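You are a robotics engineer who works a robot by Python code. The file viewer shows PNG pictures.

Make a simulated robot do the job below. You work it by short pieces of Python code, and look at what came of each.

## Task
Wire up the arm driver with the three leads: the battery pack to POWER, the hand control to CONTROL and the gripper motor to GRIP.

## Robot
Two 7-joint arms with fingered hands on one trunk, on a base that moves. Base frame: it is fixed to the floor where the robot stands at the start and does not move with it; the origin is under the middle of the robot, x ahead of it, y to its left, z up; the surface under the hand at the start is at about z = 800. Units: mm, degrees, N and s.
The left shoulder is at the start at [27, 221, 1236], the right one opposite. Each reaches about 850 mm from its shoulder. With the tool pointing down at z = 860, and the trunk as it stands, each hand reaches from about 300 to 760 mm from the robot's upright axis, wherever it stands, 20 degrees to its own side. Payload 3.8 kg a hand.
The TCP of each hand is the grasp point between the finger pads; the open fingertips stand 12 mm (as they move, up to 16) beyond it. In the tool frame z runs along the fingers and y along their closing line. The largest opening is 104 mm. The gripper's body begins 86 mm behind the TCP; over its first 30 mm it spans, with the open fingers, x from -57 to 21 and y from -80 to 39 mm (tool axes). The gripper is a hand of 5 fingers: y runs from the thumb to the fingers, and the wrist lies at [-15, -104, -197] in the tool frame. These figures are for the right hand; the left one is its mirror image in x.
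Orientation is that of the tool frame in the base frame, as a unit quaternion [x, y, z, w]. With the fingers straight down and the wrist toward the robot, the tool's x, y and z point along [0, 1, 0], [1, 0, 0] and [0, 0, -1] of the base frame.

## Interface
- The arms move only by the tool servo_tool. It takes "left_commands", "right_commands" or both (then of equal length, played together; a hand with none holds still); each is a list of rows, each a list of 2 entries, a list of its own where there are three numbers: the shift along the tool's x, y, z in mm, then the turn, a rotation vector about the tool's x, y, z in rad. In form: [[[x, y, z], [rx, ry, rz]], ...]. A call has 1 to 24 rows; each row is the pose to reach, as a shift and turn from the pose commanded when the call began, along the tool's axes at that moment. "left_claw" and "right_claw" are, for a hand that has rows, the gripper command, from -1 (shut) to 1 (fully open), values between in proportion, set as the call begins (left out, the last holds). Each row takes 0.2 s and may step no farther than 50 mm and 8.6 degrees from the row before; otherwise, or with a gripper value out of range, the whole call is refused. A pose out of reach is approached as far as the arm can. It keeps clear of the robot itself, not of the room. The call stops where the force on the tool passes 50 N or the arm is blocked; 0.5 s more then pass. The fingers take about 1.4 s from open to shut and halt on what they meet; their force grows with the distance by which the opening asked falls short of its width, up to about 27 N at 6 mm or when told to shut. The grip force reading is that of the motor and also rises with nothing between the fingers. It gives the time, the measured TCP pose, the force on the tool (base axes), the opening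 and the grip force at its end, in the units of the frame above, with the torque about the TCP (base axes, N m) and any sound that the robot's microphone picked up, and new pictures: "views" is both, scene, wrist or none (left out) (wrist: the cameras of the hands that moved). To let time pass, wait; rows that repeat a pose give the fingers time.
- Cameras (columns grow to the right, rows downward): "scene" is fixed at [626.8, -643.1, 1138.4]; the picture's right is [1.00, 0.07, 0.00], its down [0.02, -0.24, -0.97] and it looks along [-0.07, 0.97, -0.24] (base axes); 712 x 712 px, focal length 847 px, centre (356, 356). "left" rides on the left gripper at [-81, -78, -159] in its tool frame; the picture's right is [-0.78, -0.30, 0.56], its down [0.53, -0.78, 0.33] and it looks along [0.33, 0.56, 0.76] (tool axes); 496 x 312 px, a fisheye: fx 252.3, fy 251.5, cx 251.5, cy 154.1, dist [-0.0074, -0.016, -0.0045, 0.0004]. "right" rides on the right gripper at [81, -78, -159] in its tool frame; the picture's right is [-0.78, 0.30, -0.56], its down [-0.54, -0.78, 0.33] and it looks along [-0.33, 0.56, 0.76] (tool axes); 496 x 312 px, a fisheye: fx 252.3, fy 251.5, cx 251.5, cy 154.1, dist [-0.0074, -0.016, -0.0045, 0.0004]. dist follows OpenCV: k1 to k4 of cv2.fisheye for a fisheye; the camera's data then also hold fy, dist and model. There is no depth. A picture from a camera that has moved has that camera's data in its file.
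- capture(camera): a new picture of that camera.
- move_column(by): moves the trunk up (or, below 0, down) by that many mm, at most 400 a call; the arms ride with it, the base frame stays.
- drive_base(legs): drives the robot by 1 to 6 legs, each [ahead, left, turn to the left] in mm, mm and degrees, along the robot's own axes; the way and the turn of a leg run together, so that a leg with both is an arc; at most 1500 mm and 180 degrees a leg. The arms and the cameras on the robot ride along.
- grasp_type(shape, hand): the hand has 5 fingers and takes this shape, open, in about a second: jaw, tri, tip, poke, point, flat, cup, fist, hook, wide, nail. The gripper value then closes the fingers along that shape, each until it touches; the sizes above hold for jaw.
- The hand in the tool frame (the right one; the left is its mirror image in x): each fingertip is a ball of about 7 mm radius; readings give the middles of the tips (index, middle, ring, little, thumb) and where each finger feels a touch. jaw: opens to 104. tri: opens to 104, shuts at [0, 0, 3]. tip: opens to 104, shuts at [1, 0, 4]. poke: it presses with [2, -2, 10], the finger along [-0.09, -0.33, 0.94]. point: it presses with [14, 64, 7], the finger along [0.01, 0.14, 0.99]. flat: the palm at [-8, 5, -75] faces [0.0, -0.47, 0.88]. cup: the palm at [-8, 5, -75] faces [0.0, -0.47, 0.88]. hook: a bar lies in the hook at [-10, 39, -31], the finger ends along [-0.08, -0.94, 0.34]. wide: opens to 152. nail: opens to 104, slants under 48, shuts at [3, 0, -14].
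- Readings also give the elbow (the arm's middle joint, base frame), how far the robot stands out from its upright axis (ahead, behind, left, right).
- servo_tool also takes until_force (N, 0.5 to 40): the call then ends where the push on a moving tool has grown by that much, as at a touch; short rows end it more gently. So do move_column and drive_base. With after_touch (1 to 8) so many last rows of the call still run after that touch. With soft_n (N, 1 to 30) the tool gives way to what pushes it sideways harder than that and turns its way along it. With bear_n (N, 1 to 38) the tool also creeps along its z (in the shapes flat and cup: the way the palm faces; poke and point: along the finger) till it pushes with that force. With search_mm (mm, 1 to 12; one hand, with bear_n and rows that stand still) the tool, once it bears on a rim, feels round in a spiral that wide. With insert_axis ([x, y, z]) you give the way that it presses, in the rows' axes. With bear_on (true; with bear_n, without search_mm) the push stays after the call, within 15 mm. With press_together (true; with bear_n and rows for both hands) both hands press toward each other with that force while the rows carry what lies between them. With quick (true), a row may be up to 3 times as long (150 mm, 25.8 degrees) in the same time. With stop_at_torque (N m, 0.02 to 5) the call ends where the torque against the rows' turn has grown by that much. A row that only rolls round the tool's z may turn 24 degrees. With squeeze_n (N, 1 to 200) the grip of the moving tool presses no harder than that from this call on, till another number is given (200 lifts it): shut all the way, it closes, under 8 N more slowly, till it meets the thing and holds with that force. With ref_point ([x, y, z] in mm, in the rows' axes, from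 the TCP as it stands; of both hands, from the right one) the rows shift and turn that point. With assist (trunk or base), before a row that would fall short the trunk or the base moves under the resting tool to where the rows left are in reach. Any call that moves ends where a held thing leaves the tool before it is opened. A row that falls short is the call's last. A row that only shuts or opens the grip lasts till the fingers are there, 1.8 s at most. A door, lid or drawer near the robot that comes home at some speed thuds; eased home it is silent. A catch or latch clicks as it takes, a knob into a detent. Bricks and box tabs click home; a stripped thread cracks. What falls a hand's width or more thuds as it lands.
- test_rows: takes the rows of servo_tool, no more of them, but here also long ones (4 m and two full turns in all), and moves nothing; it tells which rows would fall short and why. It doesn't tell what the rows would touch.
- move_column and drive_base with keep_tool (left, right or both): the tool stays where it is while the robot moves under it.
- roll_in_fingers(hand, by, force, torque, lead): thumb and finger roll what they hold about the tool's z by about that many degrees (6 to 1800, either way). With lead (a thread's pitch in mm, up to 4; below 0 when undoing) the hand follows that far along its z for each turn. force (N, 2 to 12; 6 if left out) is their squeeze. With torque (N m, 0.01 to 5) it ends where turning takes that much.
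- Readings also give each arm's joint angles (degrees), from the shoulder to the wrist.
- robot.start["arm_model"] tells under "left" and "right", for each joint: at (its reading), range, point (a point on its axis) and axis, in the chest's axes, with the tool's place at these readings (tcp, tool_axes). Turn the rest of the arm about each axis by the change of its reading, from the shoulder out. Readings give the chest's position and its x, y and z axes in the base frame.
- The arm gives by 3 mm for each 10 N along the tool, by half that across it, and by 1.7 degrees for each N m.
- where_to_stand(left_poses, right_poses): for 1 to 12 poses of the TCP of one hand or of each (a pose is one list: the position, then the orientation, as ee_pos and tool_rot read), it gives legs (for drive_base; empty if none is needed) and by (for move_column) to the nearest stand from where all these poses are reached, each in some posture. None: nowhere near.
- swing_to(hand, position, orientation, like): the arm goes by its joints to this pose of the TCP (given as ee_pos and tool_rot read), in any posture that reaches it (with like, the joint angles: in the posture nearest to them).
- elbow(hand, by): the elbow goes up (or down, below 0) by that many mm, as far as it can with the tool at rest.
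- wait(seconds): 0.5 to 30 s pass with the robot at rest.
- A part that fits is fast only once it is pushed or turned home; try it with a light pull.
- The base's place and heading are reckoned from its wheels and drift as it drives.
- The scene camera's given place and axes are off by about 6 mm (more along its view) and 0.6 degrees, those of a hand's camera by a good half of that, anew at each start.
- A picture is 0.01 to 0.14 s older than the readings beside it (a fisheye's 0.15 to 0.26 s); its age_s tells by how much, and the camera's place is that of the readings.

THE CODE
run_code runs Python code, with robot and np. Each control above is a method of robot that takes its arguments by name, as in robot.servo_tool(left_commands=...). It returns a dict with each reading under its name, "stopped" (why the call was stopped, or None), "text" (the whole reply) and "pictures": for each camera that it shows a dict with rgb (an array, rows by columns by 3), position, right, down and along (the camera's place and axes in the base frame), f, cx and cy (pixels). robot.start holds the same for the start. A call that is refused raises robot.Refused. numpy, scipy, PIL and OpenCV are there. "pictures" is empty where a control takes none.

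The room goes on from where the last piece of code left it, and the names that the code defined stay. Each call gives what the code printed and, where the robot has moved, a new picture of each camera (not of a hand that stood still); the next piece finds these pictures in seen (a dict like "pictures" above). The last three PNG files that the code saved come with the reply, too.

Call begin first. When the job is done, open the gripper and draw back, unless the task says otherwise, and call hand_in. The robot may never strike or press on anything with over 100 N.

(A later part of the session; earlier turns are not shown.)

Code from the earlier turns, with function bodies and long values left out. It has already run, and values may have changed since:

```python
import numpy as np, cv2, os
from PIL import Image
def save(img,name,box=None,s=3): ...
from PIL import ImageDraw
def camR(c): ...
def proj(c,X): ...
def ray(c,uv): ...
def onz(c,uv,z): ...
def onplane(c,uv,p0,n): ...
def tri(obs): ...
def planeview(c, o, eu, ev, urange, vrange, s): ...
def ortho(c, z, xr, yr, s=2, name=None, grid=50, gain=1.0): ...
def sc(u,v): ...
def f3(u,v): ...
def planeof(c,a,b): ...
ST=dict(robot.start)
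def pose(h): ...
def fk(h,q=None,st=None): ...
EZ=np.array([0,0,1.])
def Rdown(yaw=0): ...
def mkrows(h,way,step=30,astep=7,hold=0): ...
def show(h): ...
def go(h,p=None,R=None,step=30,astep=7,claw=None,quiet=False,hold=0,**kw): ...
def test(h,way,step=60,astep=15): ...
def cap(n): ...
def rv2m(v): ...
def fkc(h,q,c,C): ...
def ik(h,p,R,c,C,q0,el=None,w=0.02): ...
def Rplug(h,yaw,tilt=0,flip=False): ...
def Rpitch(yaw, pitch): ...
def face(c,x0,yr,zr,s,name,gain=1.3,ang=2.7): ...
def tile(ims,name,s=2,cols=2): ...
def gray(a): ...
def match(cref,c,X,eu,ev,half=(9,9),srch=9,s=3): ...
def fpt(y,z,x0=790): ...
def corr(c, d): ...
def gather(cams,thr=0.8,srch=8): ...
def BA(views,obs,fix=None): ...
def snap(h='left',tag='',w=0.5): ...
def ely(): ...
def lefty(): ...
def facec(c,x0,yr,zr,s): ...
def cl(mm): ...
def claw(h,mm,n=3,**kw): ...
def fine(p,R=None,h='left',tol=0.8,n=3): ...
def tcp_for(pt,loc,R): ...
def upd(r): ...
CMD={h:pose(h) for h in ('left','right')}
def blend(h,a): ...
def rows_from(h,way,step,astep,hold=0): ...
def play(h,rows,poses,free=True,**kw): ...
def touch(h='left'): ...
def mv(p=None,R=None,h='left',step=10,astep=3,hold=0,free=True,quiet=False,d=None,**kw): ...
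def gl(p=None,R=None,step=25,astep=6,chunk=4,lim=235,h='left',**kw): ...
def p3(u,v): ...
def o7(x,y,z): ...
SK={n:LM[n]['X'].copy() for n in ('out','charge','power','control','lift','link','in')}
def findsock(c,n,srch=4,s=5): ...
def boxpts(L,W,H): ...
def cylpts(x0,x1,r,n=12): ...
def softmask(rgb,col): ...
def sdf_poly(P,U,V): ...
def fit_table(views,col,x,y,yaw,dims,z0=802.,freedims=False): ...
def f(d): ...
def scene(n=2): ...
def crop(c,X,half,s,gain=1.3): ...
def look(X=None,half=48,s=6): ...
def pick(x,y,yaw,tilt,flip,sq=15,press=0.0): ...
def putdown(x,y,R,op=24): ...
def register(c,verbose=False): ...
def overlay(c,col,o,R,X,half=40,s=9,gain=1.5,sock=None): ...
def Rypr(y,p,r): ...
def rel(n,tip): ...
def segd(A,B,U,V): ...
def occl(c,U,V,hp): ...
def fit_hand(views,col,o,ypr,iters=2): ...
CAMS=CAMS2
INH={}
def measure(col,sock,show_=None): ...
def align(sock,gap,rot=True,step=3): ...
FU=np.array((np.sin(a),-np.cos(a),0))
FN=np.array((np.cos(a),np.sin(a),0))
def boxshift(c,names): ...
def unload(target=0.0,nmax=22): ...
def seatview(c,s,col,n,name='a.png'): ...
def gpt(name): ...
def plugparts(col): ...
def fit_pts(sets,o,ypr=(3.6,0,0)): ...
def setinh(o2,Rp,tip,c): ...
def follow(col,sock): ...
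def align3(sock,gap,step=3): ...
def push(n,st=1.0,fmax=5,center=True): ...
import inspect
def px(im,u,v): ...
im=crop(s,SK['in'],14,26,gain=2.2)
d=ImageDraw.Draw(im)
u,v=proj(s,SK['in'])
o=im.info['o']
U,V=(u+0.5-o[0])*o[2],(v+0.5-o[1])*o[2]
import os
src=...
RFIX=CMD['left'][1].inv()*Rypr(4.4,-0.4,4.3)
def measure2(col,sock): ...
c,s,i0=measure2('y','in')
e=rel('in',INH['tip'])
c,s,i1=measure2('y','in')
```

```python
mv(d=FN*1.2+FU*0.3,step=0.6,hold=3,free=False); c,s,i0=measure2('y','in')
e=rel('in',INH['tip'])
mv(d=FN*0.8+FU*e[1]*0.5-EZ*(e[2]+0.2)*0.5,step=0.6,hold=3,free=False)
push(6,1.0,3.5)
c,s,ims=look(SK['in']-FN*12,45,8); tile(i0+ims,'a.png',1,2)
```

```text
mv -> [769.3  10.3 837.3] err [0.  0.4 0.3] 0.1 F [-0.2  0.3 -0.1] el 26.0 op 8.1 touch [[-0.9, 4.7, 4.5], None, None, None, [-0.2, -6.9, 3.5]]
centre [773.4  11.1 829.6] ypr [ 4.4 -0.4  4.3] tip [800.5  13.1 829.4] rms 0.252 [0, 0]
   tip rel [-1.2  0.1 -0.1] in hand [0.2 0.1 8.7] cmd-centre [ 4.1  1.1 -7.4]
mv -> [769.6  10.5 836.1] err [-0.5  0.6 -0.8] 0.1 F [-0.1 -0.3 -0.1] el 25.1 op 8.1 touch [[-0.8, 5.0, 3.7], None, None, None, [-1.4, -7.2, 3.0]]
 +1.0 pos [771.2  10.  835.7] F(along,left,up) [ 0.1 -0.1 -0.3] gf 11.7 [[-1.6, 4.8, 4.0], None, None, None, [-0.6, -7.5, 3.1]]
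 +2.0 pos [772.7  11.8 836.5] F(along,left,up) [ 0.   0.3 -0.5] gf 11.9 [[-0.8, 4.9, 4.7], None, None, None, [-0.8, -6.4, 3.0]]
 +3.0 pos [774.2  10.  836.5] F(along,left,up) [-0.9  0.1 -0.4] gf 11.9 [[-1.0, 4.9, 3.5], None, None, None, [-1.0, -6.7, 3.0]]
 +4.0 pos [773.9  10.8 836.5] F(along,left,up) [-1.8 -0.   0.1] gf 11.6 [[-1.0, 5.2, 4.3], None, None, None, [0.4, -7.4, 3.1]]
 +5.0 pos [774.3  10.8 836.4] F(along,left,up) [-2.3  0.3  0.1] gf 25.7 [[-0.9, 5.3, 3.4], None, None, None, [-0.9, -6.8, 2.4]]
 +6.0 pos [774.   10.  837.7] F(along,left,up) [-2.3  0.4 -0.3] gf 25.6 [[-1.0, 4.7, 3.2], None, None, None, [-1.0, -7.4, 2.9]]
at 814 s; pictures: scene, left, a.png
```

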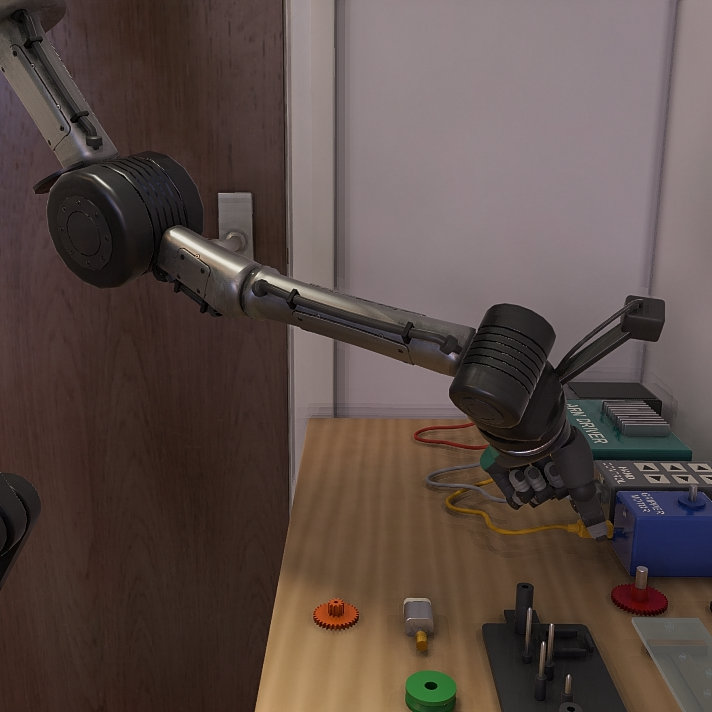

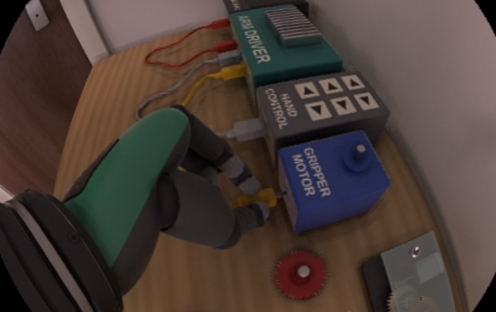

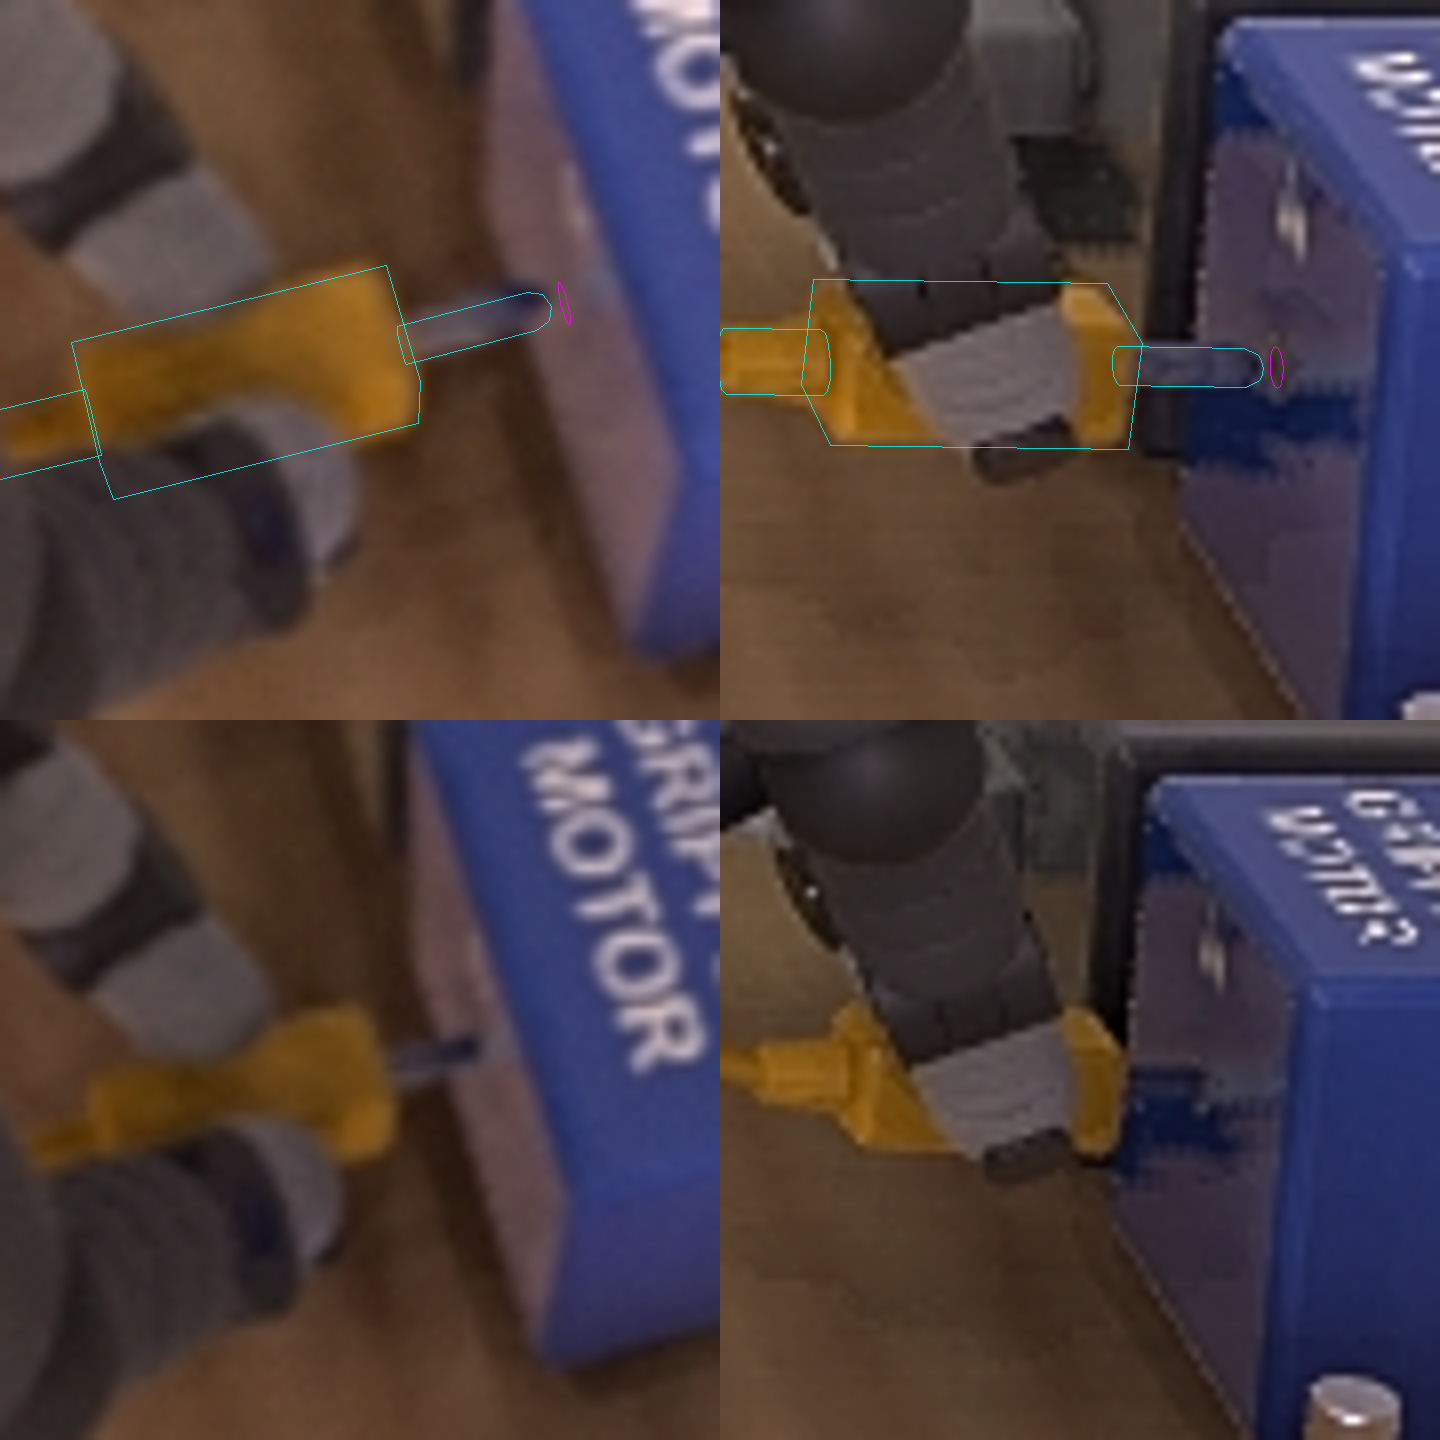

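```python
push(22,1.0,14)
c,s,ims=look(SK['in']-FN*12,45,8); tile(ims,'a.png',1,2)
```

```text
+1.0 pos [775.7   9.8 837.3] F(along,left,up) [-3.7  0.6  0.1] gf 26.0 [[-2.0, 6.3, 2.7], None, None, None, [0.4, -6.3, 3.2]]
 +2.0 pos [776.5  11.2 837.7] F(along,left,up) [-3.3  0.1  0. ] gf 26.2 [[-0.6, 5.0, 2.5], None, None, None, [-0.6, -6.9, 3.3]]
 +3.0 pos [776.9  10.8 837.5] F(along,left,up) [-3.8  0.3 -0. ] gf 26.1 [[-1.4, 5.3, 2.6], None, None, None, [-1.4, -6.4, 2.1]]
 +4.0 pos [778.7  10.4 837.2] F(along,left,up) [-4.1  0.3 -0.3] gf 26.0 [[-0.8, 4.5, 3.1], None, None, None, [-0.6, -6.3, 3.7]]
 +5.0 pos [779.1  11.  837.1] F(along,left,up) [-6.1  0.9  0.5] gf 26.2 [[-1.1, 6.1, 3.1], None, None, None, [-1.9, -6.0, 2.8]]
 +6.0 pos [779.6  11.2 837.4] F(along,left,up) [-7.9  0.5 -0.4] gf 25.7 [[-1.5, 6.0, 2.7], None, None, None, [0.0, -5.6, 2.5]]
 +7.0 pos [780.2  10.3 837.8] F(along,left,up) [-8.5  1.1  0.6] gf 26.0 [[-1.1, 5.7, 2.9], None, None, None, [0.6, -5.9, 2.8]]
 +8.0 pos [779.5  10.7 837.1] F(along,left,up) [-9.7  0.5  0. ] gf 25.7 [[-1.0, 6.3, 3.9], None, None, None, [0.0, -5.6, 3.9]]
 +9.0 pos [779.8  10.8 837.1] F(along,left,up) [-10.    0.6   0.2] gf 26.1 [[-1.6, 6.0, 2.3], None, None, None, [0.2, -5.8, 2.9]]
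 +10.0 pos [781.3  11.1 836.9] F(along,left,up) [-11.    0.6   0.3] gf 25.7 [[-1.4, 5.4, 3.3], None, None, None, [-1.0, -6.4, 3.2]]
 +11.0 pos [781.9  11.1 837.5] F(along,left,up) [-12.2   1.7   1.5] gf 25.9 [[-1.4, 6.2, 2.0], None, None, None, [-1.7, -6.4, 3.3]]
 +12.0 pos [783.9  11.  836.2] F(along,left,up) [-10.1   1.    0.5] gf 26.1 [[-0.9, 6.3, 2.6], None, None, None, [-0.8, -5.5, 3.8]]
  >> heard: snap
 +13.0 pos [785.1  11.8 836.7] F(along,left,up) [-10.2   0.6   0.1] gf 25.8 [[-0.9, 5.7, 3.7], None, None, None, [-1.2, -6.8, 3.0]]
 +14.0 pos [785.2  11.8 836.7] F(along,left,up) [-11.1   0.3  -0.1] gf 26.4 [[-0.9, 6.1, 2.8], None, None, None, [0.0, -6.3, 3.2]]
 +15.0 pos [785.5  11.8 836.2] F(along,left,up) [-13.3   1.5   0.8] gf 26.1 [[-0.6, 5.7, 3.4], None, None, None, [-0.4, -6.4, 3.1]]
 +16.0 pos [785.6  11.8 836.2] F(along,left,up) [-15.    1.1   1. ] gf 25.9 [[-1.1, 6.1, 3.3], None, None, None, [-0.8, -5.4, 3.2]]
at 833 s; pictures: scene, left, a.png
```

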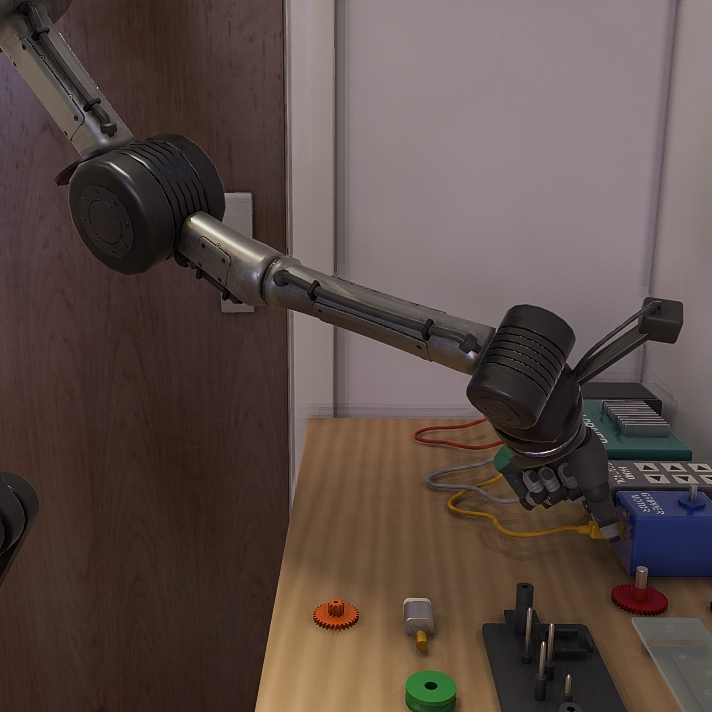

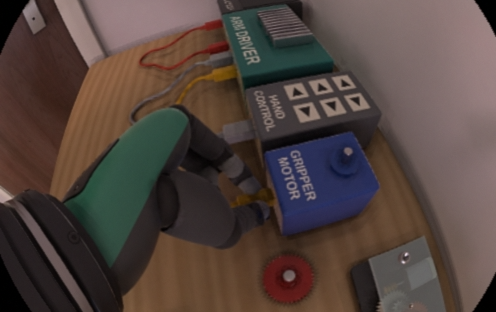

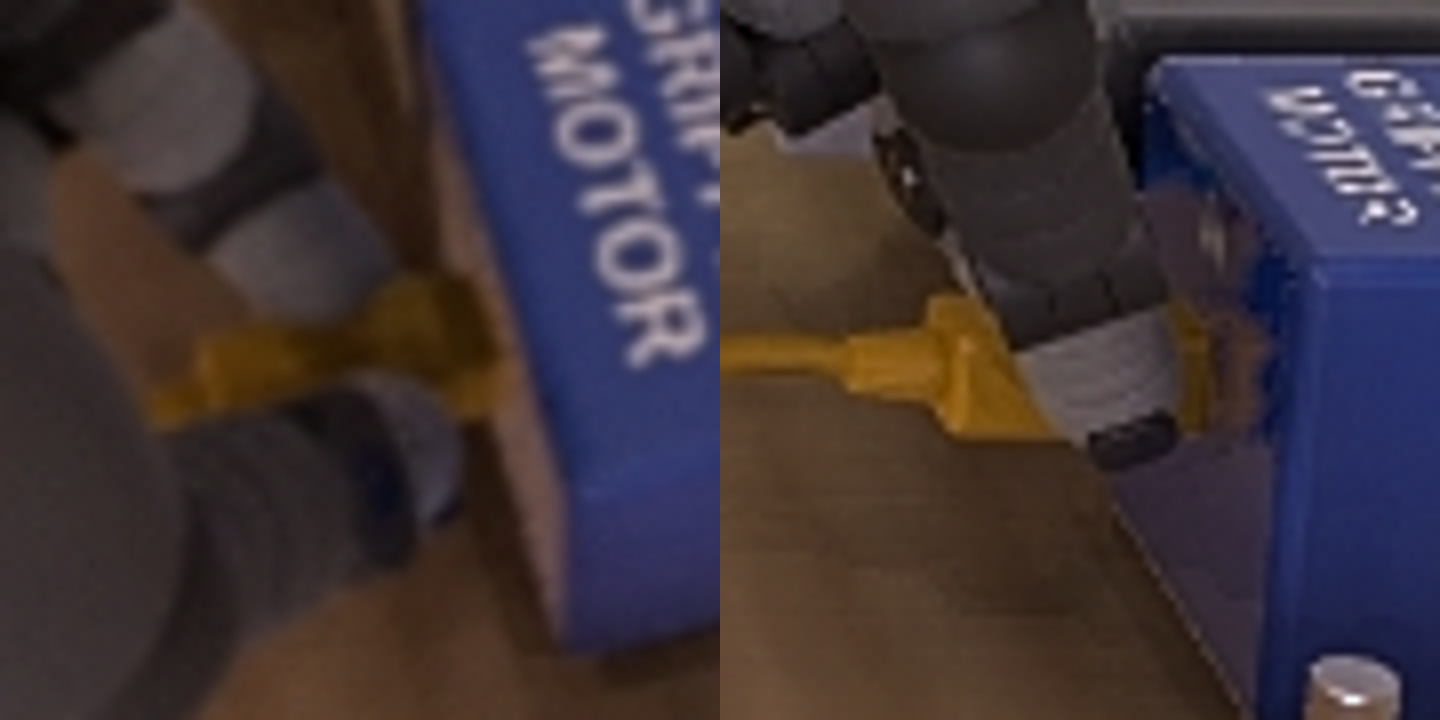

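```python
mv(d=-FN*5,step=1,hold=2,free=False); unload(1.5); mv(d=FN*1.2,hold=2,free=False); claw('left',12); claw('left',21); blend('left',0.5)
mv(d=-FN*8+EZ*30,step=3,until_force=4)
c,s,ims=look(SK['in']-FN*10,48,8)
seatview(c,s,'y','in','b.png')
gl((730,30,920),Rplug('left',-20,30),step=15,chunk=3,lim=215)
gl((690,110,940),Rplug('left',-60,25),step=20,chunk=3,lim=215)
c=register(snap(),True); s=scene(3)
a=ortho(c,803,(520,860),(-150,330),2,grid=50,gain=1.4); b=ortho(s,803,(520,860),(-150,330),2,grid=50,gain=1.3)
tile([a,b],'a.png',1,1)
```

```text
mv -> [784.8  11.8 836.2] err [-2.2  0.2 -0.7] 0.4 F [-7.6  0.1 -1.2] el 27.7 op 6.6 touch [[-1.0, 6.6, 3.1], None, None, None, [-1.1, -5.6, 2.2]]
 -1 [785.5  12.3 836.8] [-5.8  1.1 -1.6]
 -2 [785.1  12.3 836.7] [-4.   0.7 -1.9]
 -3 [785.2  12.3 836.7] [-2.9  0.5 -1.5]
 -4 [783.5  10.  835.6] [ 0.8  0.5 -2.3]
 -5 [783.4  10.  835.6] [ 2.4  0.2 -1.5]
mv -> [784.4  11.8 836.8] err [ 1.2  0.4 -0.1] 0.2 F [ 0.5  0.8 -1.5] el 32.8 op 8.4 touch [[-0.4, 4.8, 2.7], None, None, None, [-2.6, -6.7, 2.5]]
claw 12 open 13.2 gf 0.1 tips [[-1.2, 12.8, 3.1], [8.0, -2.2, -59.6], [24.5, -3.9, -65.4], [36.9, -4.8, -71.5], [-1.3, -12.9, 2.8]] [('left_touch', [[-0.2, 6.1, 2.0], None, None, None, None])]
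claw 21 open 20.4 gf 0.0 tips [[-0.8, 18.2, 3.9], [8.1, -3.5, -48.4], [24.5, -6.0, -55.3], [35.6, -8.8, -61.3], [-0.2, -17.8, 2.8]] []
mv -> [775.6  10.6 867.3] err [0.2 0.  0.1] 0.1 F [ 0.2  0.  -0.3] el 42.0 op 20.4 touch None
left p [731.4  28.1 921.4] elb [ 320.   155.1 1068.6] q [ 11.1  24.6 -34.5 102.8 -18.  -83.1 117.4] F [-0.5  0.1  0.3] open 20.3 gf 0.1
   err [ 1.4 -1.9  1.4] 0.5 leftmost 229 touch None
   elbow lowered 225.0 -> 174.1
   elbow lowered 239.2 -> 177.1
left p [690.2 111.1 940.9] elb [ 228.3  199.6 1081.3] q [-10.1  31.6  -0.5 113.8  20.4 -57.   53.8] F [1.3 0.8 0. ] open 20.3 gf 0.0
   err [0.2 1.1 0.9] 0.31 leftmost 270 touch None
reg ['b1', 'b2', 'b3', 'b4', 'b5', 'b6', 'hand', 'ver', 'gm'] [-0.1 -0.1 -0.2] res 0.075
at 855 s; pictures: scene, left, b.png, a.png
```

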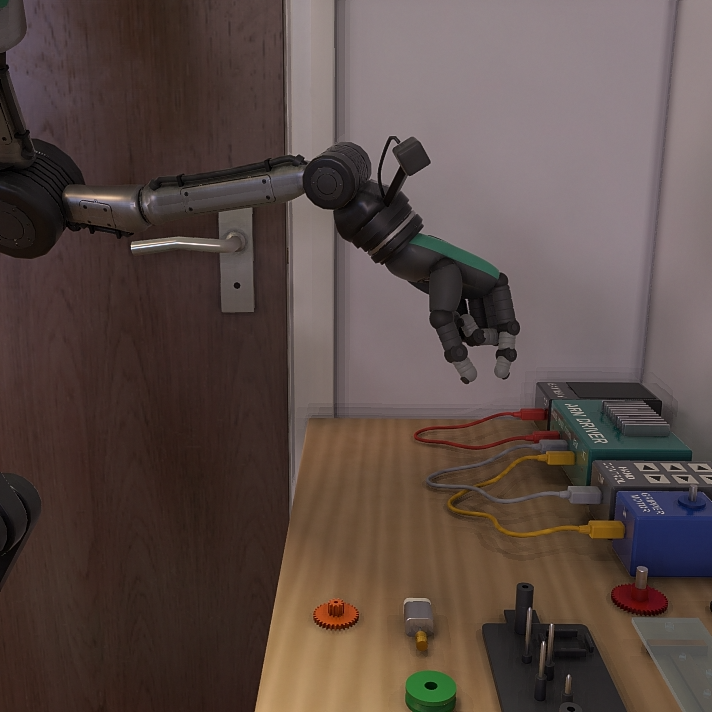

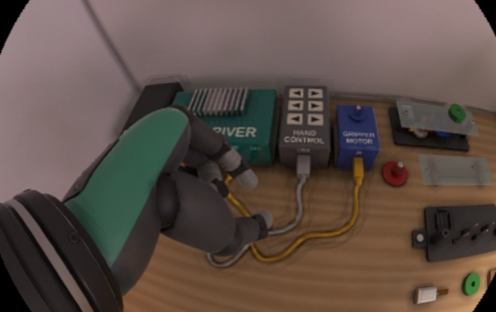

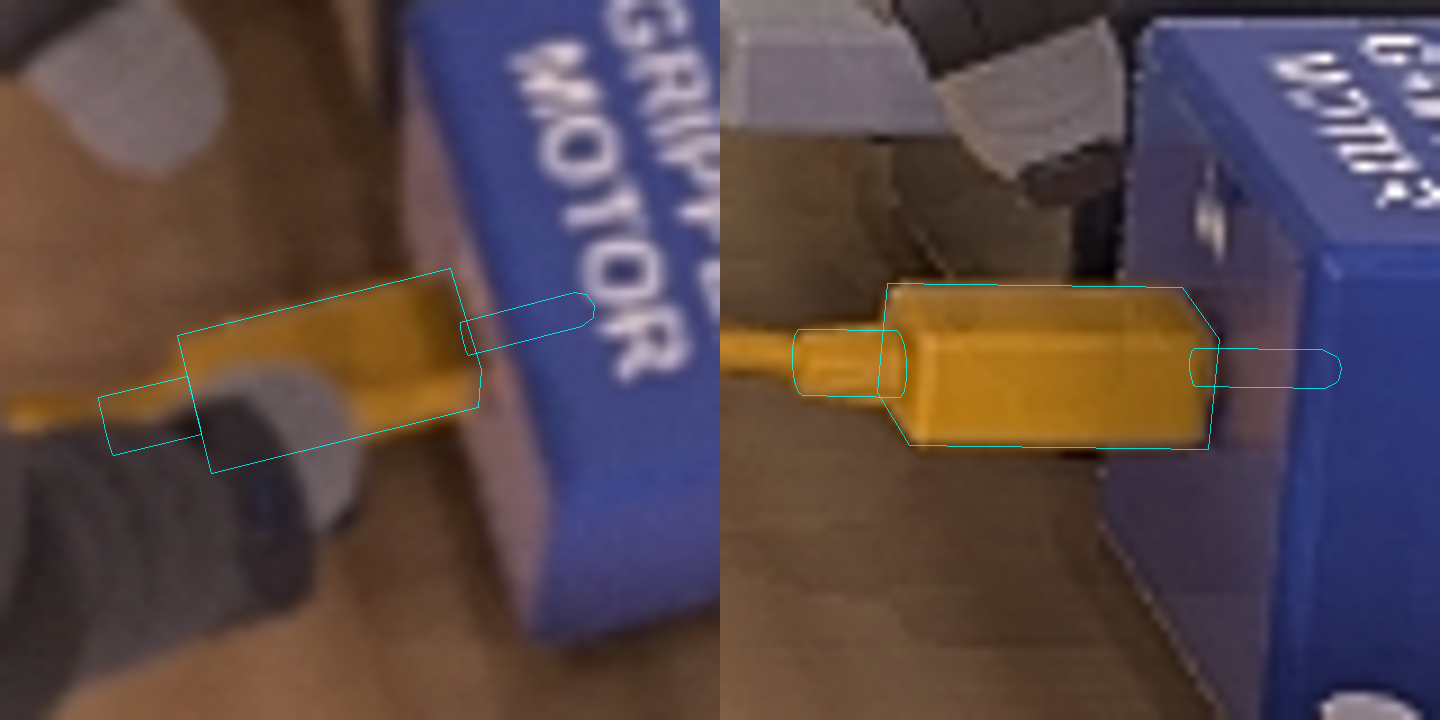

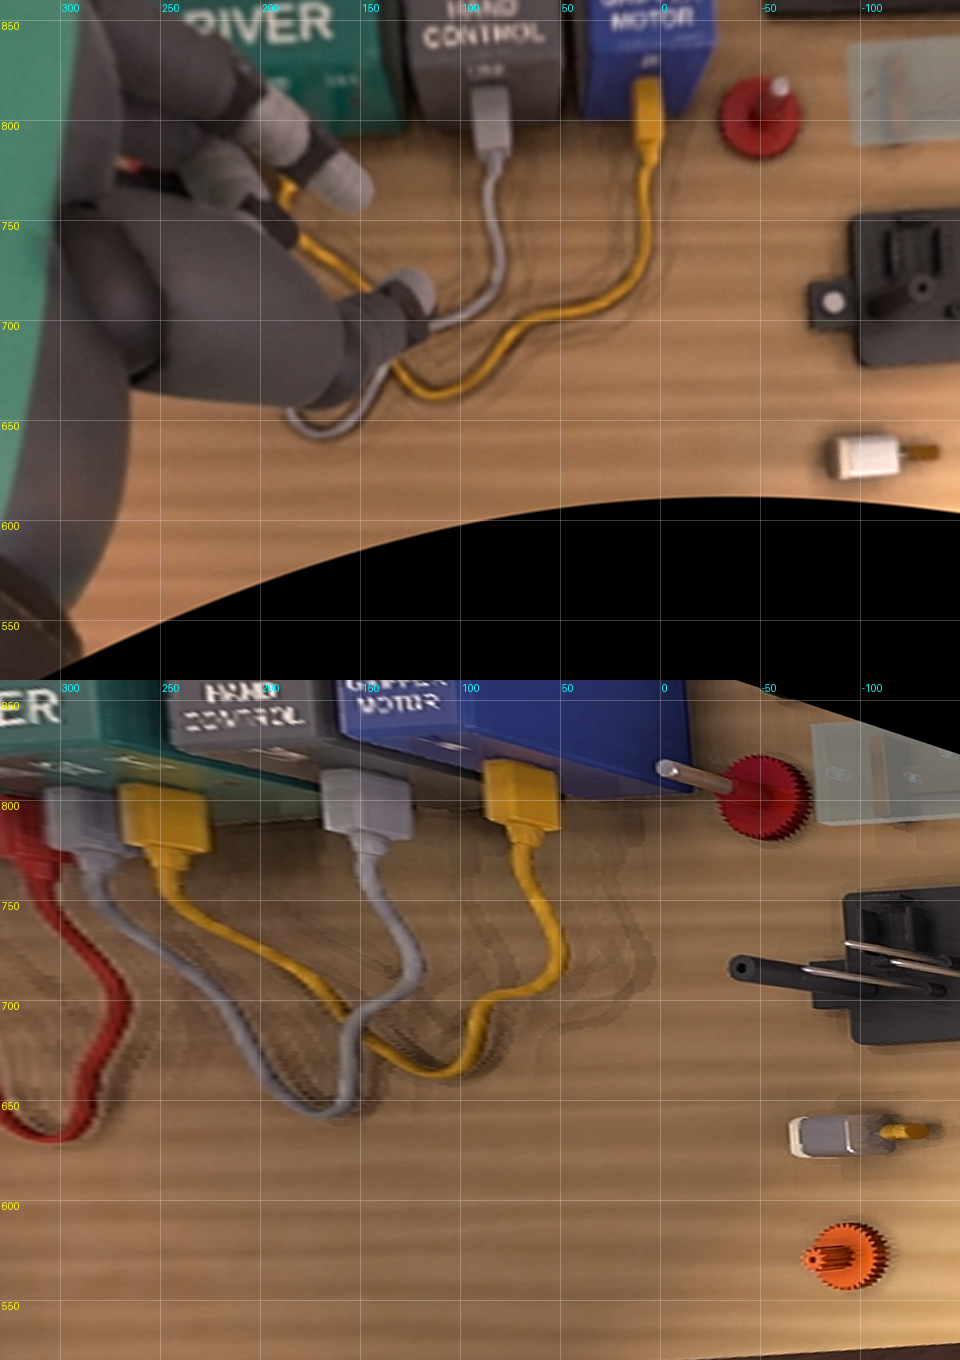

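```python
print(list(CAMS.keys()))
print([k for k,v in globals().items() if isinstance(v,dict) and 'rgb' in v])
s0=robot.start['pictures']['scene']
Image.fromarray(s0['rgb']).crop((380,360,712,640)).resize((332*4,280*4),Image.BICUBIC).save('a.png')
ims=[Image.fromarray(np.clip(CAMS[k]['rgb']*1.3,0,255).astype(np.uint8)) for k in CAMS if CAMS[k]['rgb'].shape[1]==496]
tile(ims[:12],'b.png',1,3)
crop(c,(883,-128,825),50,10).save('c.png')
```

```text
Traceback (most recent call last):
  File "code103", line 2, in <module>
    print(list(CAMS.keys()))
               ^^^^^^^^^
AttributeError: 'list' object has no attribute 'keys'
at 855 s; pictures: none, as the robot has not moved
```

```python
print(len(CAMS),[k['rgb'].shape for k in CAMS])
stored=[(k,v) for k,v in globals().items() if isinstance(v,dict) and 'rgb' in v]
print([(k,v['rgb'].shape[1]) for k,v in stored])
s0=robot.start['pictures']['scene']
Image.fromarray(s0['rgb']).crop((380,360,712,640)).resize((332*4,280*4),Image.BICUBIC).save('a.png')
L=[k for k in CAMS if k['rgb'].shape[1]==496]+[v for k,v in stored if v['rgb'].shape[1]==496]
ims=[Image.fromarray(np.clip(k['rgb']*1.3,0,255).astype(np.uint8)) for k in L]
tile(ims[:18],'b.png',1,3)
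crop(c,(883,-128,825),50,10).save('c.png')
```

```text
17 [(312, 496, 3), (312, 496, 3), (312, 496, 3), (312, 496, 3), (312, 496, 3), (312, 496, 3), (312, 496, 3), (312, 496, 3), (312, 496, 3), (312, 496, 3), (312, 496, 3), (312, 496, 3), (312, 496, 3), (312, 496, 3), (312, 496, 3), (312, 496, 3), (312, 496, 3)]
[('S0', 712), ('L0', 496), ('R0', 496), ('c', 496), ('R1', 496), ('L1', 496), ('L2', 496), ('L3', 496), ('L4', 496), ('L5', 496), ('L6', 496), ('L7', 496), ('L8', 496), ('L9', 496), ('A1', 496), ('A2', 496), ('A3', 496), ('A4', 496), ('B1', 496), ('B2', 496), ('s', 712), ('GPARK', 496), ('S1', 712), ('cr', 496), ('S1c', 712), ('C1', 496), ('C2', 496), ('C3', 496)]
at 855 s; pictures: a.png, b.png, c.png
```

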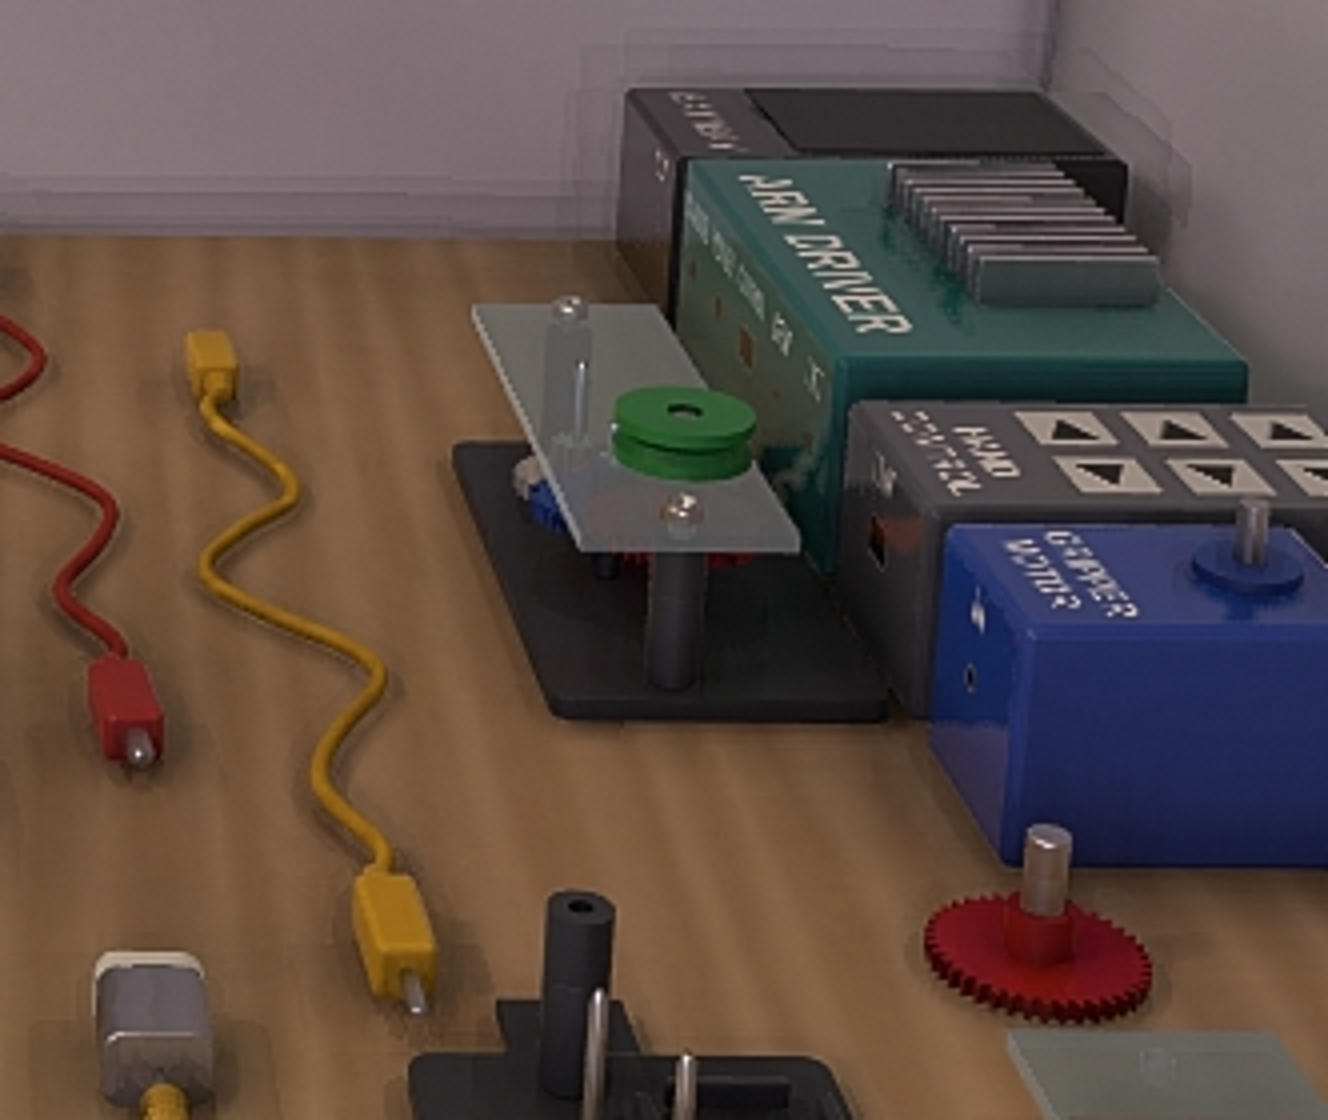

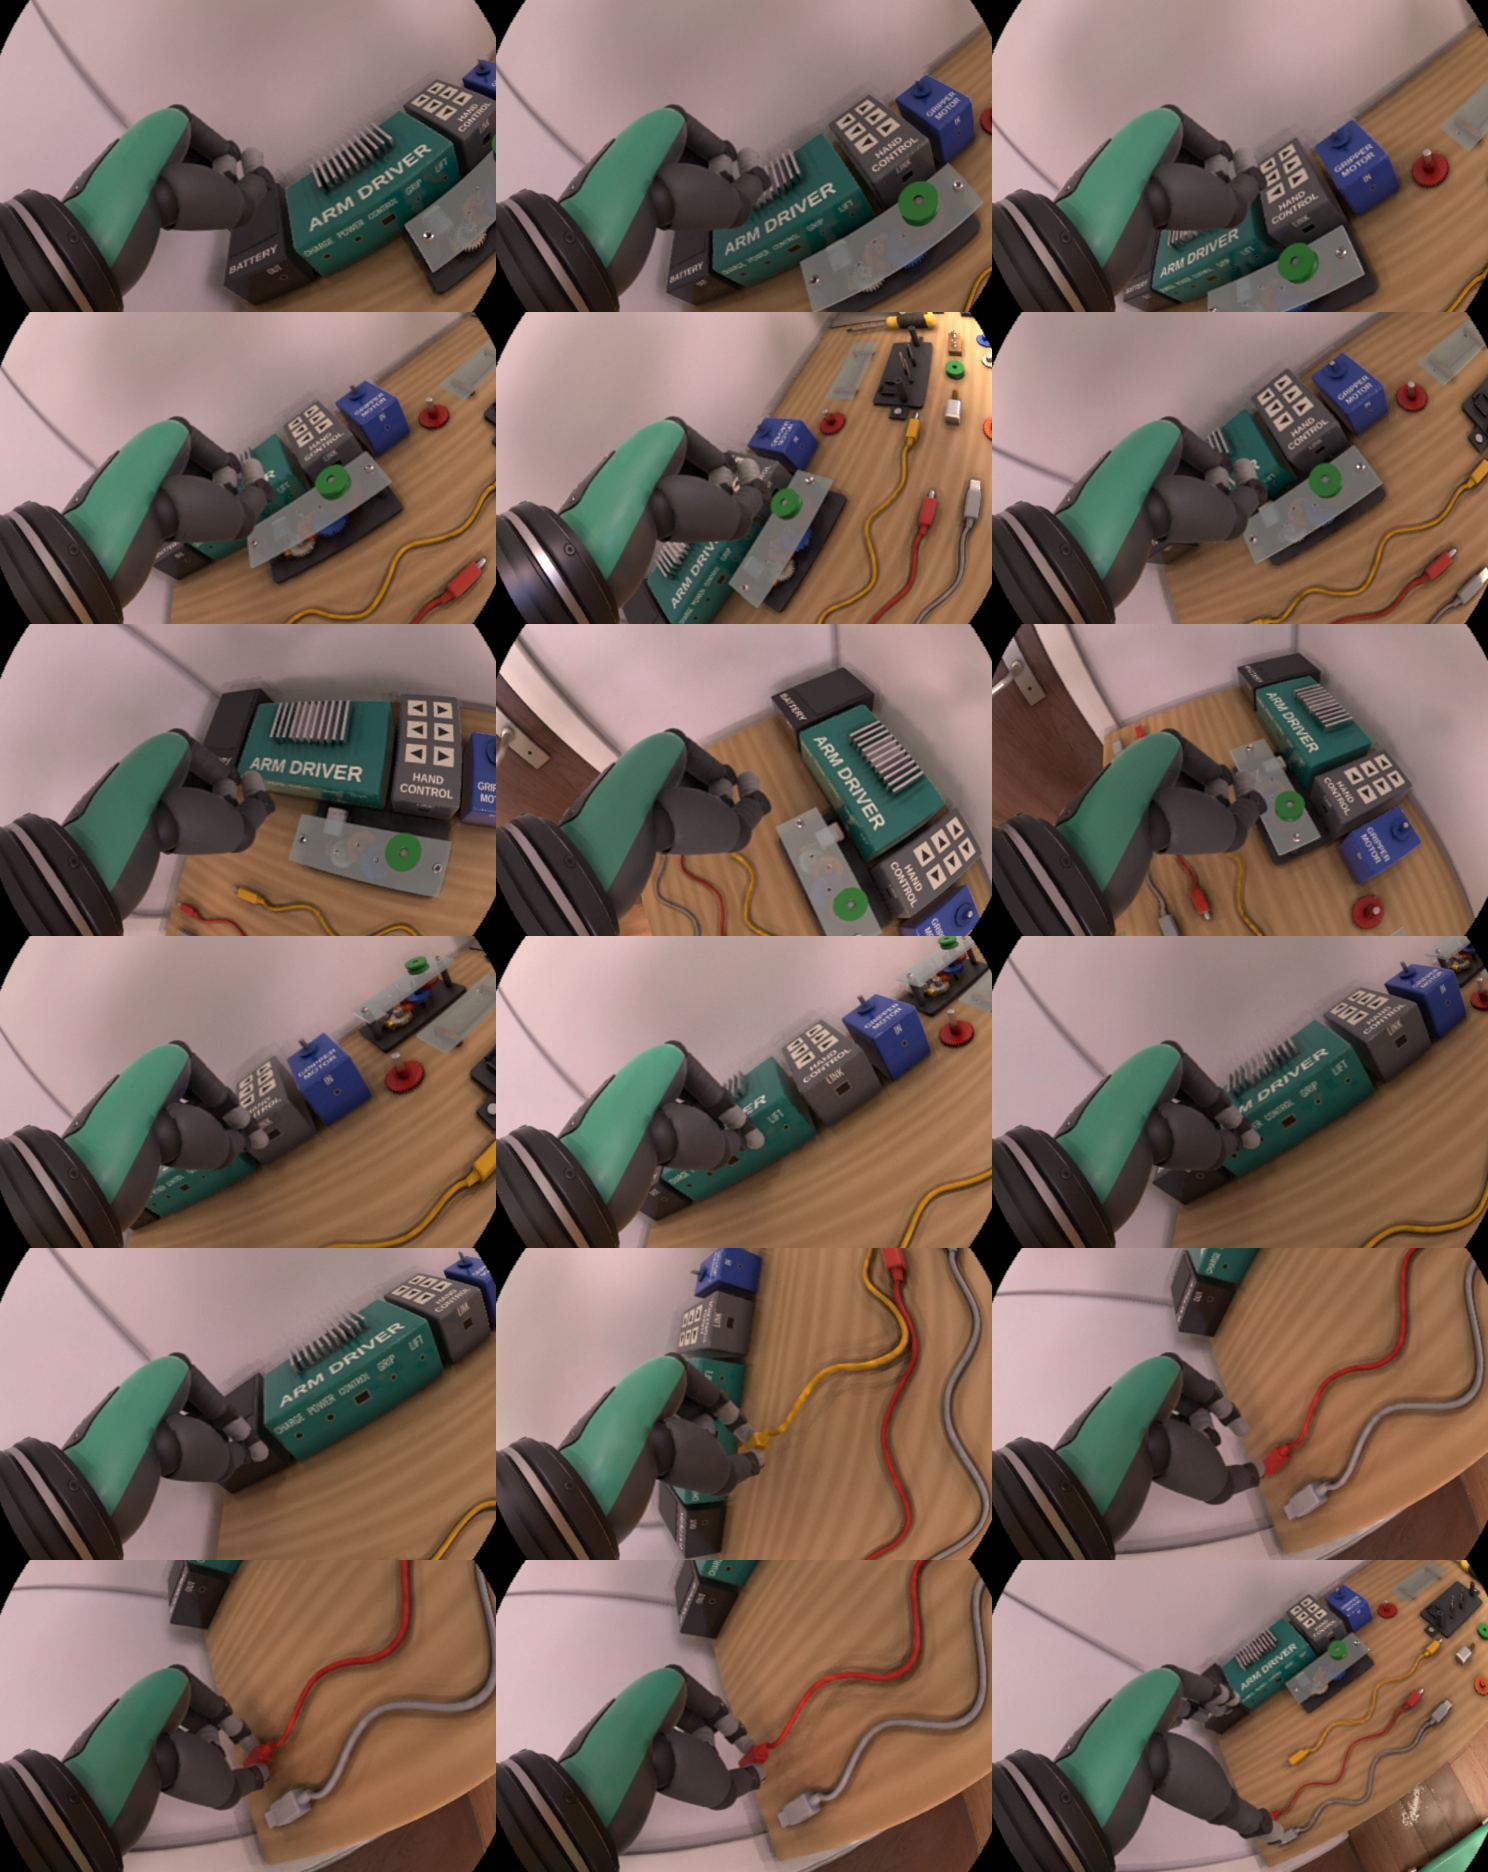

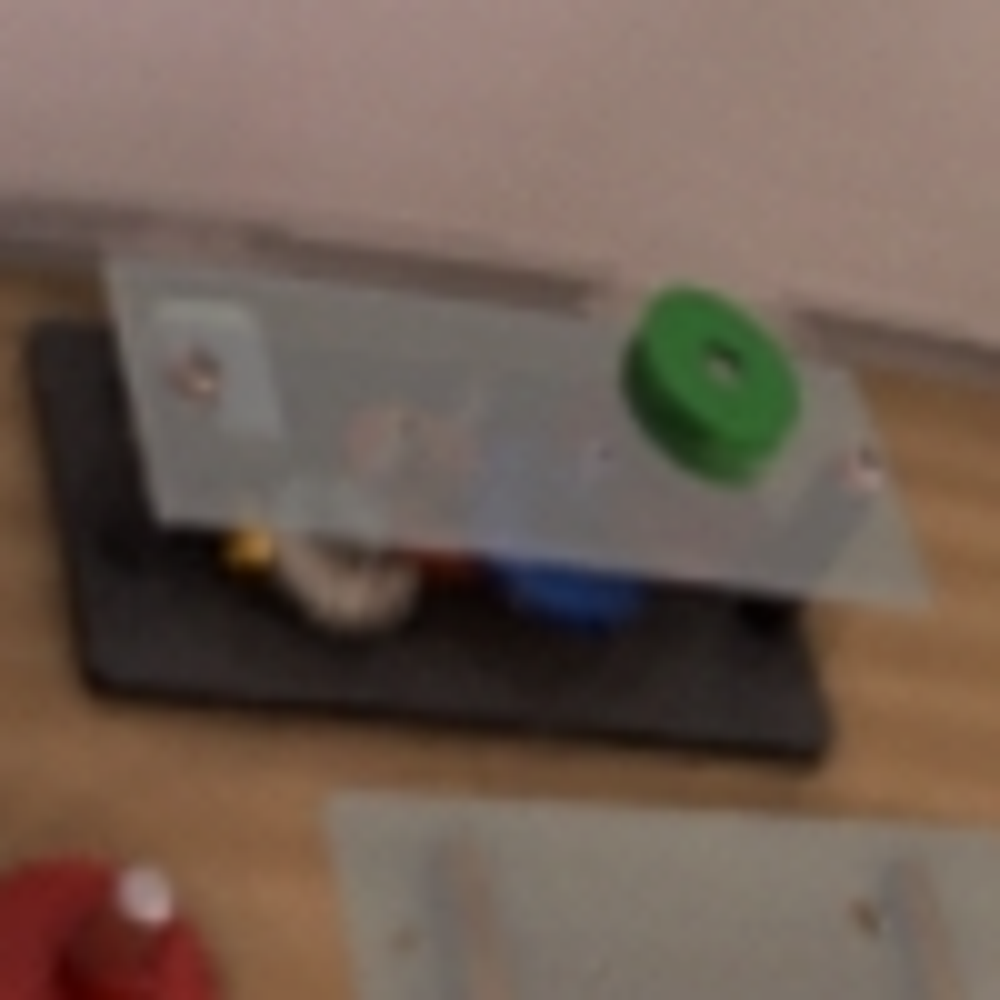

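```python
gl((760,20,945),Rpitch(10,1),step=20,astep=6,chunk=3,lim=215)
r=upd(robot.grasp_type(shape='tri',hand='left')); claw('left',60)
print({k:v for k,v in ST.items() if 'chest' in k}, pose('right')[0])
rows,poses=rows_from('left',[((883,-128,930),Rpitch(2,1)),((883,-128,844),Rpitch(2,1))],50,8)
print(robot.test_rows(left_commands=rows)['text'])
```

```text
left p [760.1  21.8 944.8] elb [ 356.8  155.8 1089.3] q [ 20.   24.9 -26.9  98.2   7.6 -73.9  39.2] F [0.2 0.4 0.1] open 20.3 gf 0.0
   err [ 0.1  1.8 -0.2] 0.08 leftmost 233 touch None
claw 60 open 59.4 gf 0.0 tips [[-7.7, 36.7, 3.9], [9.4, 36.7, 3.7], [24.8, -6.7, -54.9], [35.8, -7.5, -61.5], [-0.2, -36.2, 3.4]] []
{'chest position': [204.4, -172.2, 1332.8], 'chest axes': [[1.0, 0.0003, -0.0087], [-0.0003, 1.0, 0.0001], [0.0087, -0.0001, 1.0]]} [ 501.7 -599.1 1020.7]
left hand would fall short: row 6 (row 6: the arm is stretched; short by 16.0 mm and 0.0 degrees; the last pose is in reach with the trunk moved by -100.0 mm; with assist the robot looks for a place from which the rows are in reach)
left fingertips at the last pose, as now bent (base frame): [[921.0, -134.0, 841.0], [920.0, -117.0, 841.0], [875.0, -103.0, 899.0], [873.0, -92.0, 906.0], [846.0, -129.0, 840.0]]
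at 860 s; pictures: scene, left
```

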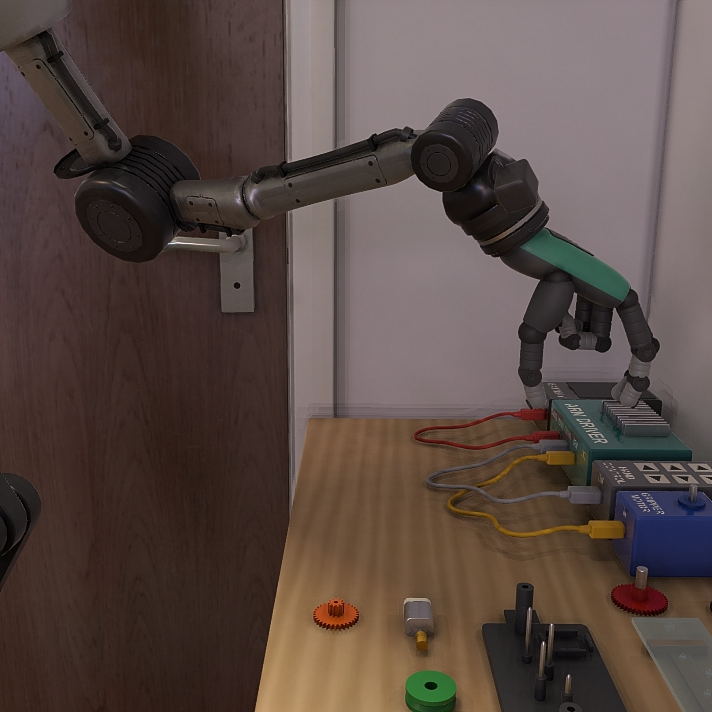

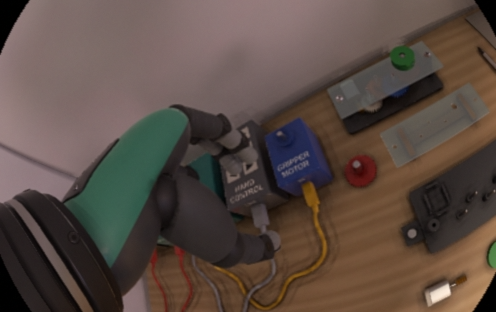

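```python
gl((835,-85,935),Rpitch(2,1),step=20,astep=6,chunk=3,lim=215)
r=upd(robot.move_column(by=-90,keep_tool='left')); print(r['stopped'],ST['chest position']); blend('left',1.0); show('left'); print(pose('right')[0])
gl((850,-85,915),Rpitch(2,1),step=15,astep=6,chunk=3,lim=215)
c1=snap()
gl((880,-125,905),Rpitch(2,1),step=15,astep=6,chunk=3,lim=215)
c2=snap()
tile([ortho(k,844,(820,960),(-240,-20),4,grid=20,gain=1.4) for k in (c1,c2)],'a.png',1,1)
```

```text
left p [837.1 -84.  935.2] elb [ 441.7   87.4 1117.6] q [ 38.   11.4 -38.8  71.9   8.4 -65.4  37.1] F [ 0.1 -0.4  0.4] open 59.2 gf 0.1
   err [2.1 1.  0.2] 0.25 leftmost 189 touch None
None [217.9, -173.0, 1243.0]
left p [835.8 -83.8 935.3] elb [ 465.9   98.8 1038.4] q [ 43.4  13.6 -35.9  85.2  11.6 -79.9  35.5] F [-0.4  0.8  0.2] open 59.2 gf 0.1
[ 500.1 -599.8  929.6]
left p [850.2 -85.  915.3] elb [ 468.7   91.7 1040.6] q [ 44.2  11.9 -36.4  79.2  10.7 -75.8  35.5] F [-0.1 -0.2 -0.7] open 59.2 gf 0.0
   err [0.2 0.  0.3] 0.3 leftmost 189 touch None
left p [ 881.  -124.   903.7] elb [ 495.4   56.4 1062.3] q [ 51.9   5.5 -41.5  64.3  10.8 -70.2  38.5] F [-0.1  0.3 -0.5] open 59.2 gf 0.0
   err [ 1.   1.  -1.3] 0.3 leftmost 189 touch None
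at 869 s; pictures: scene, right, left, a.png
```

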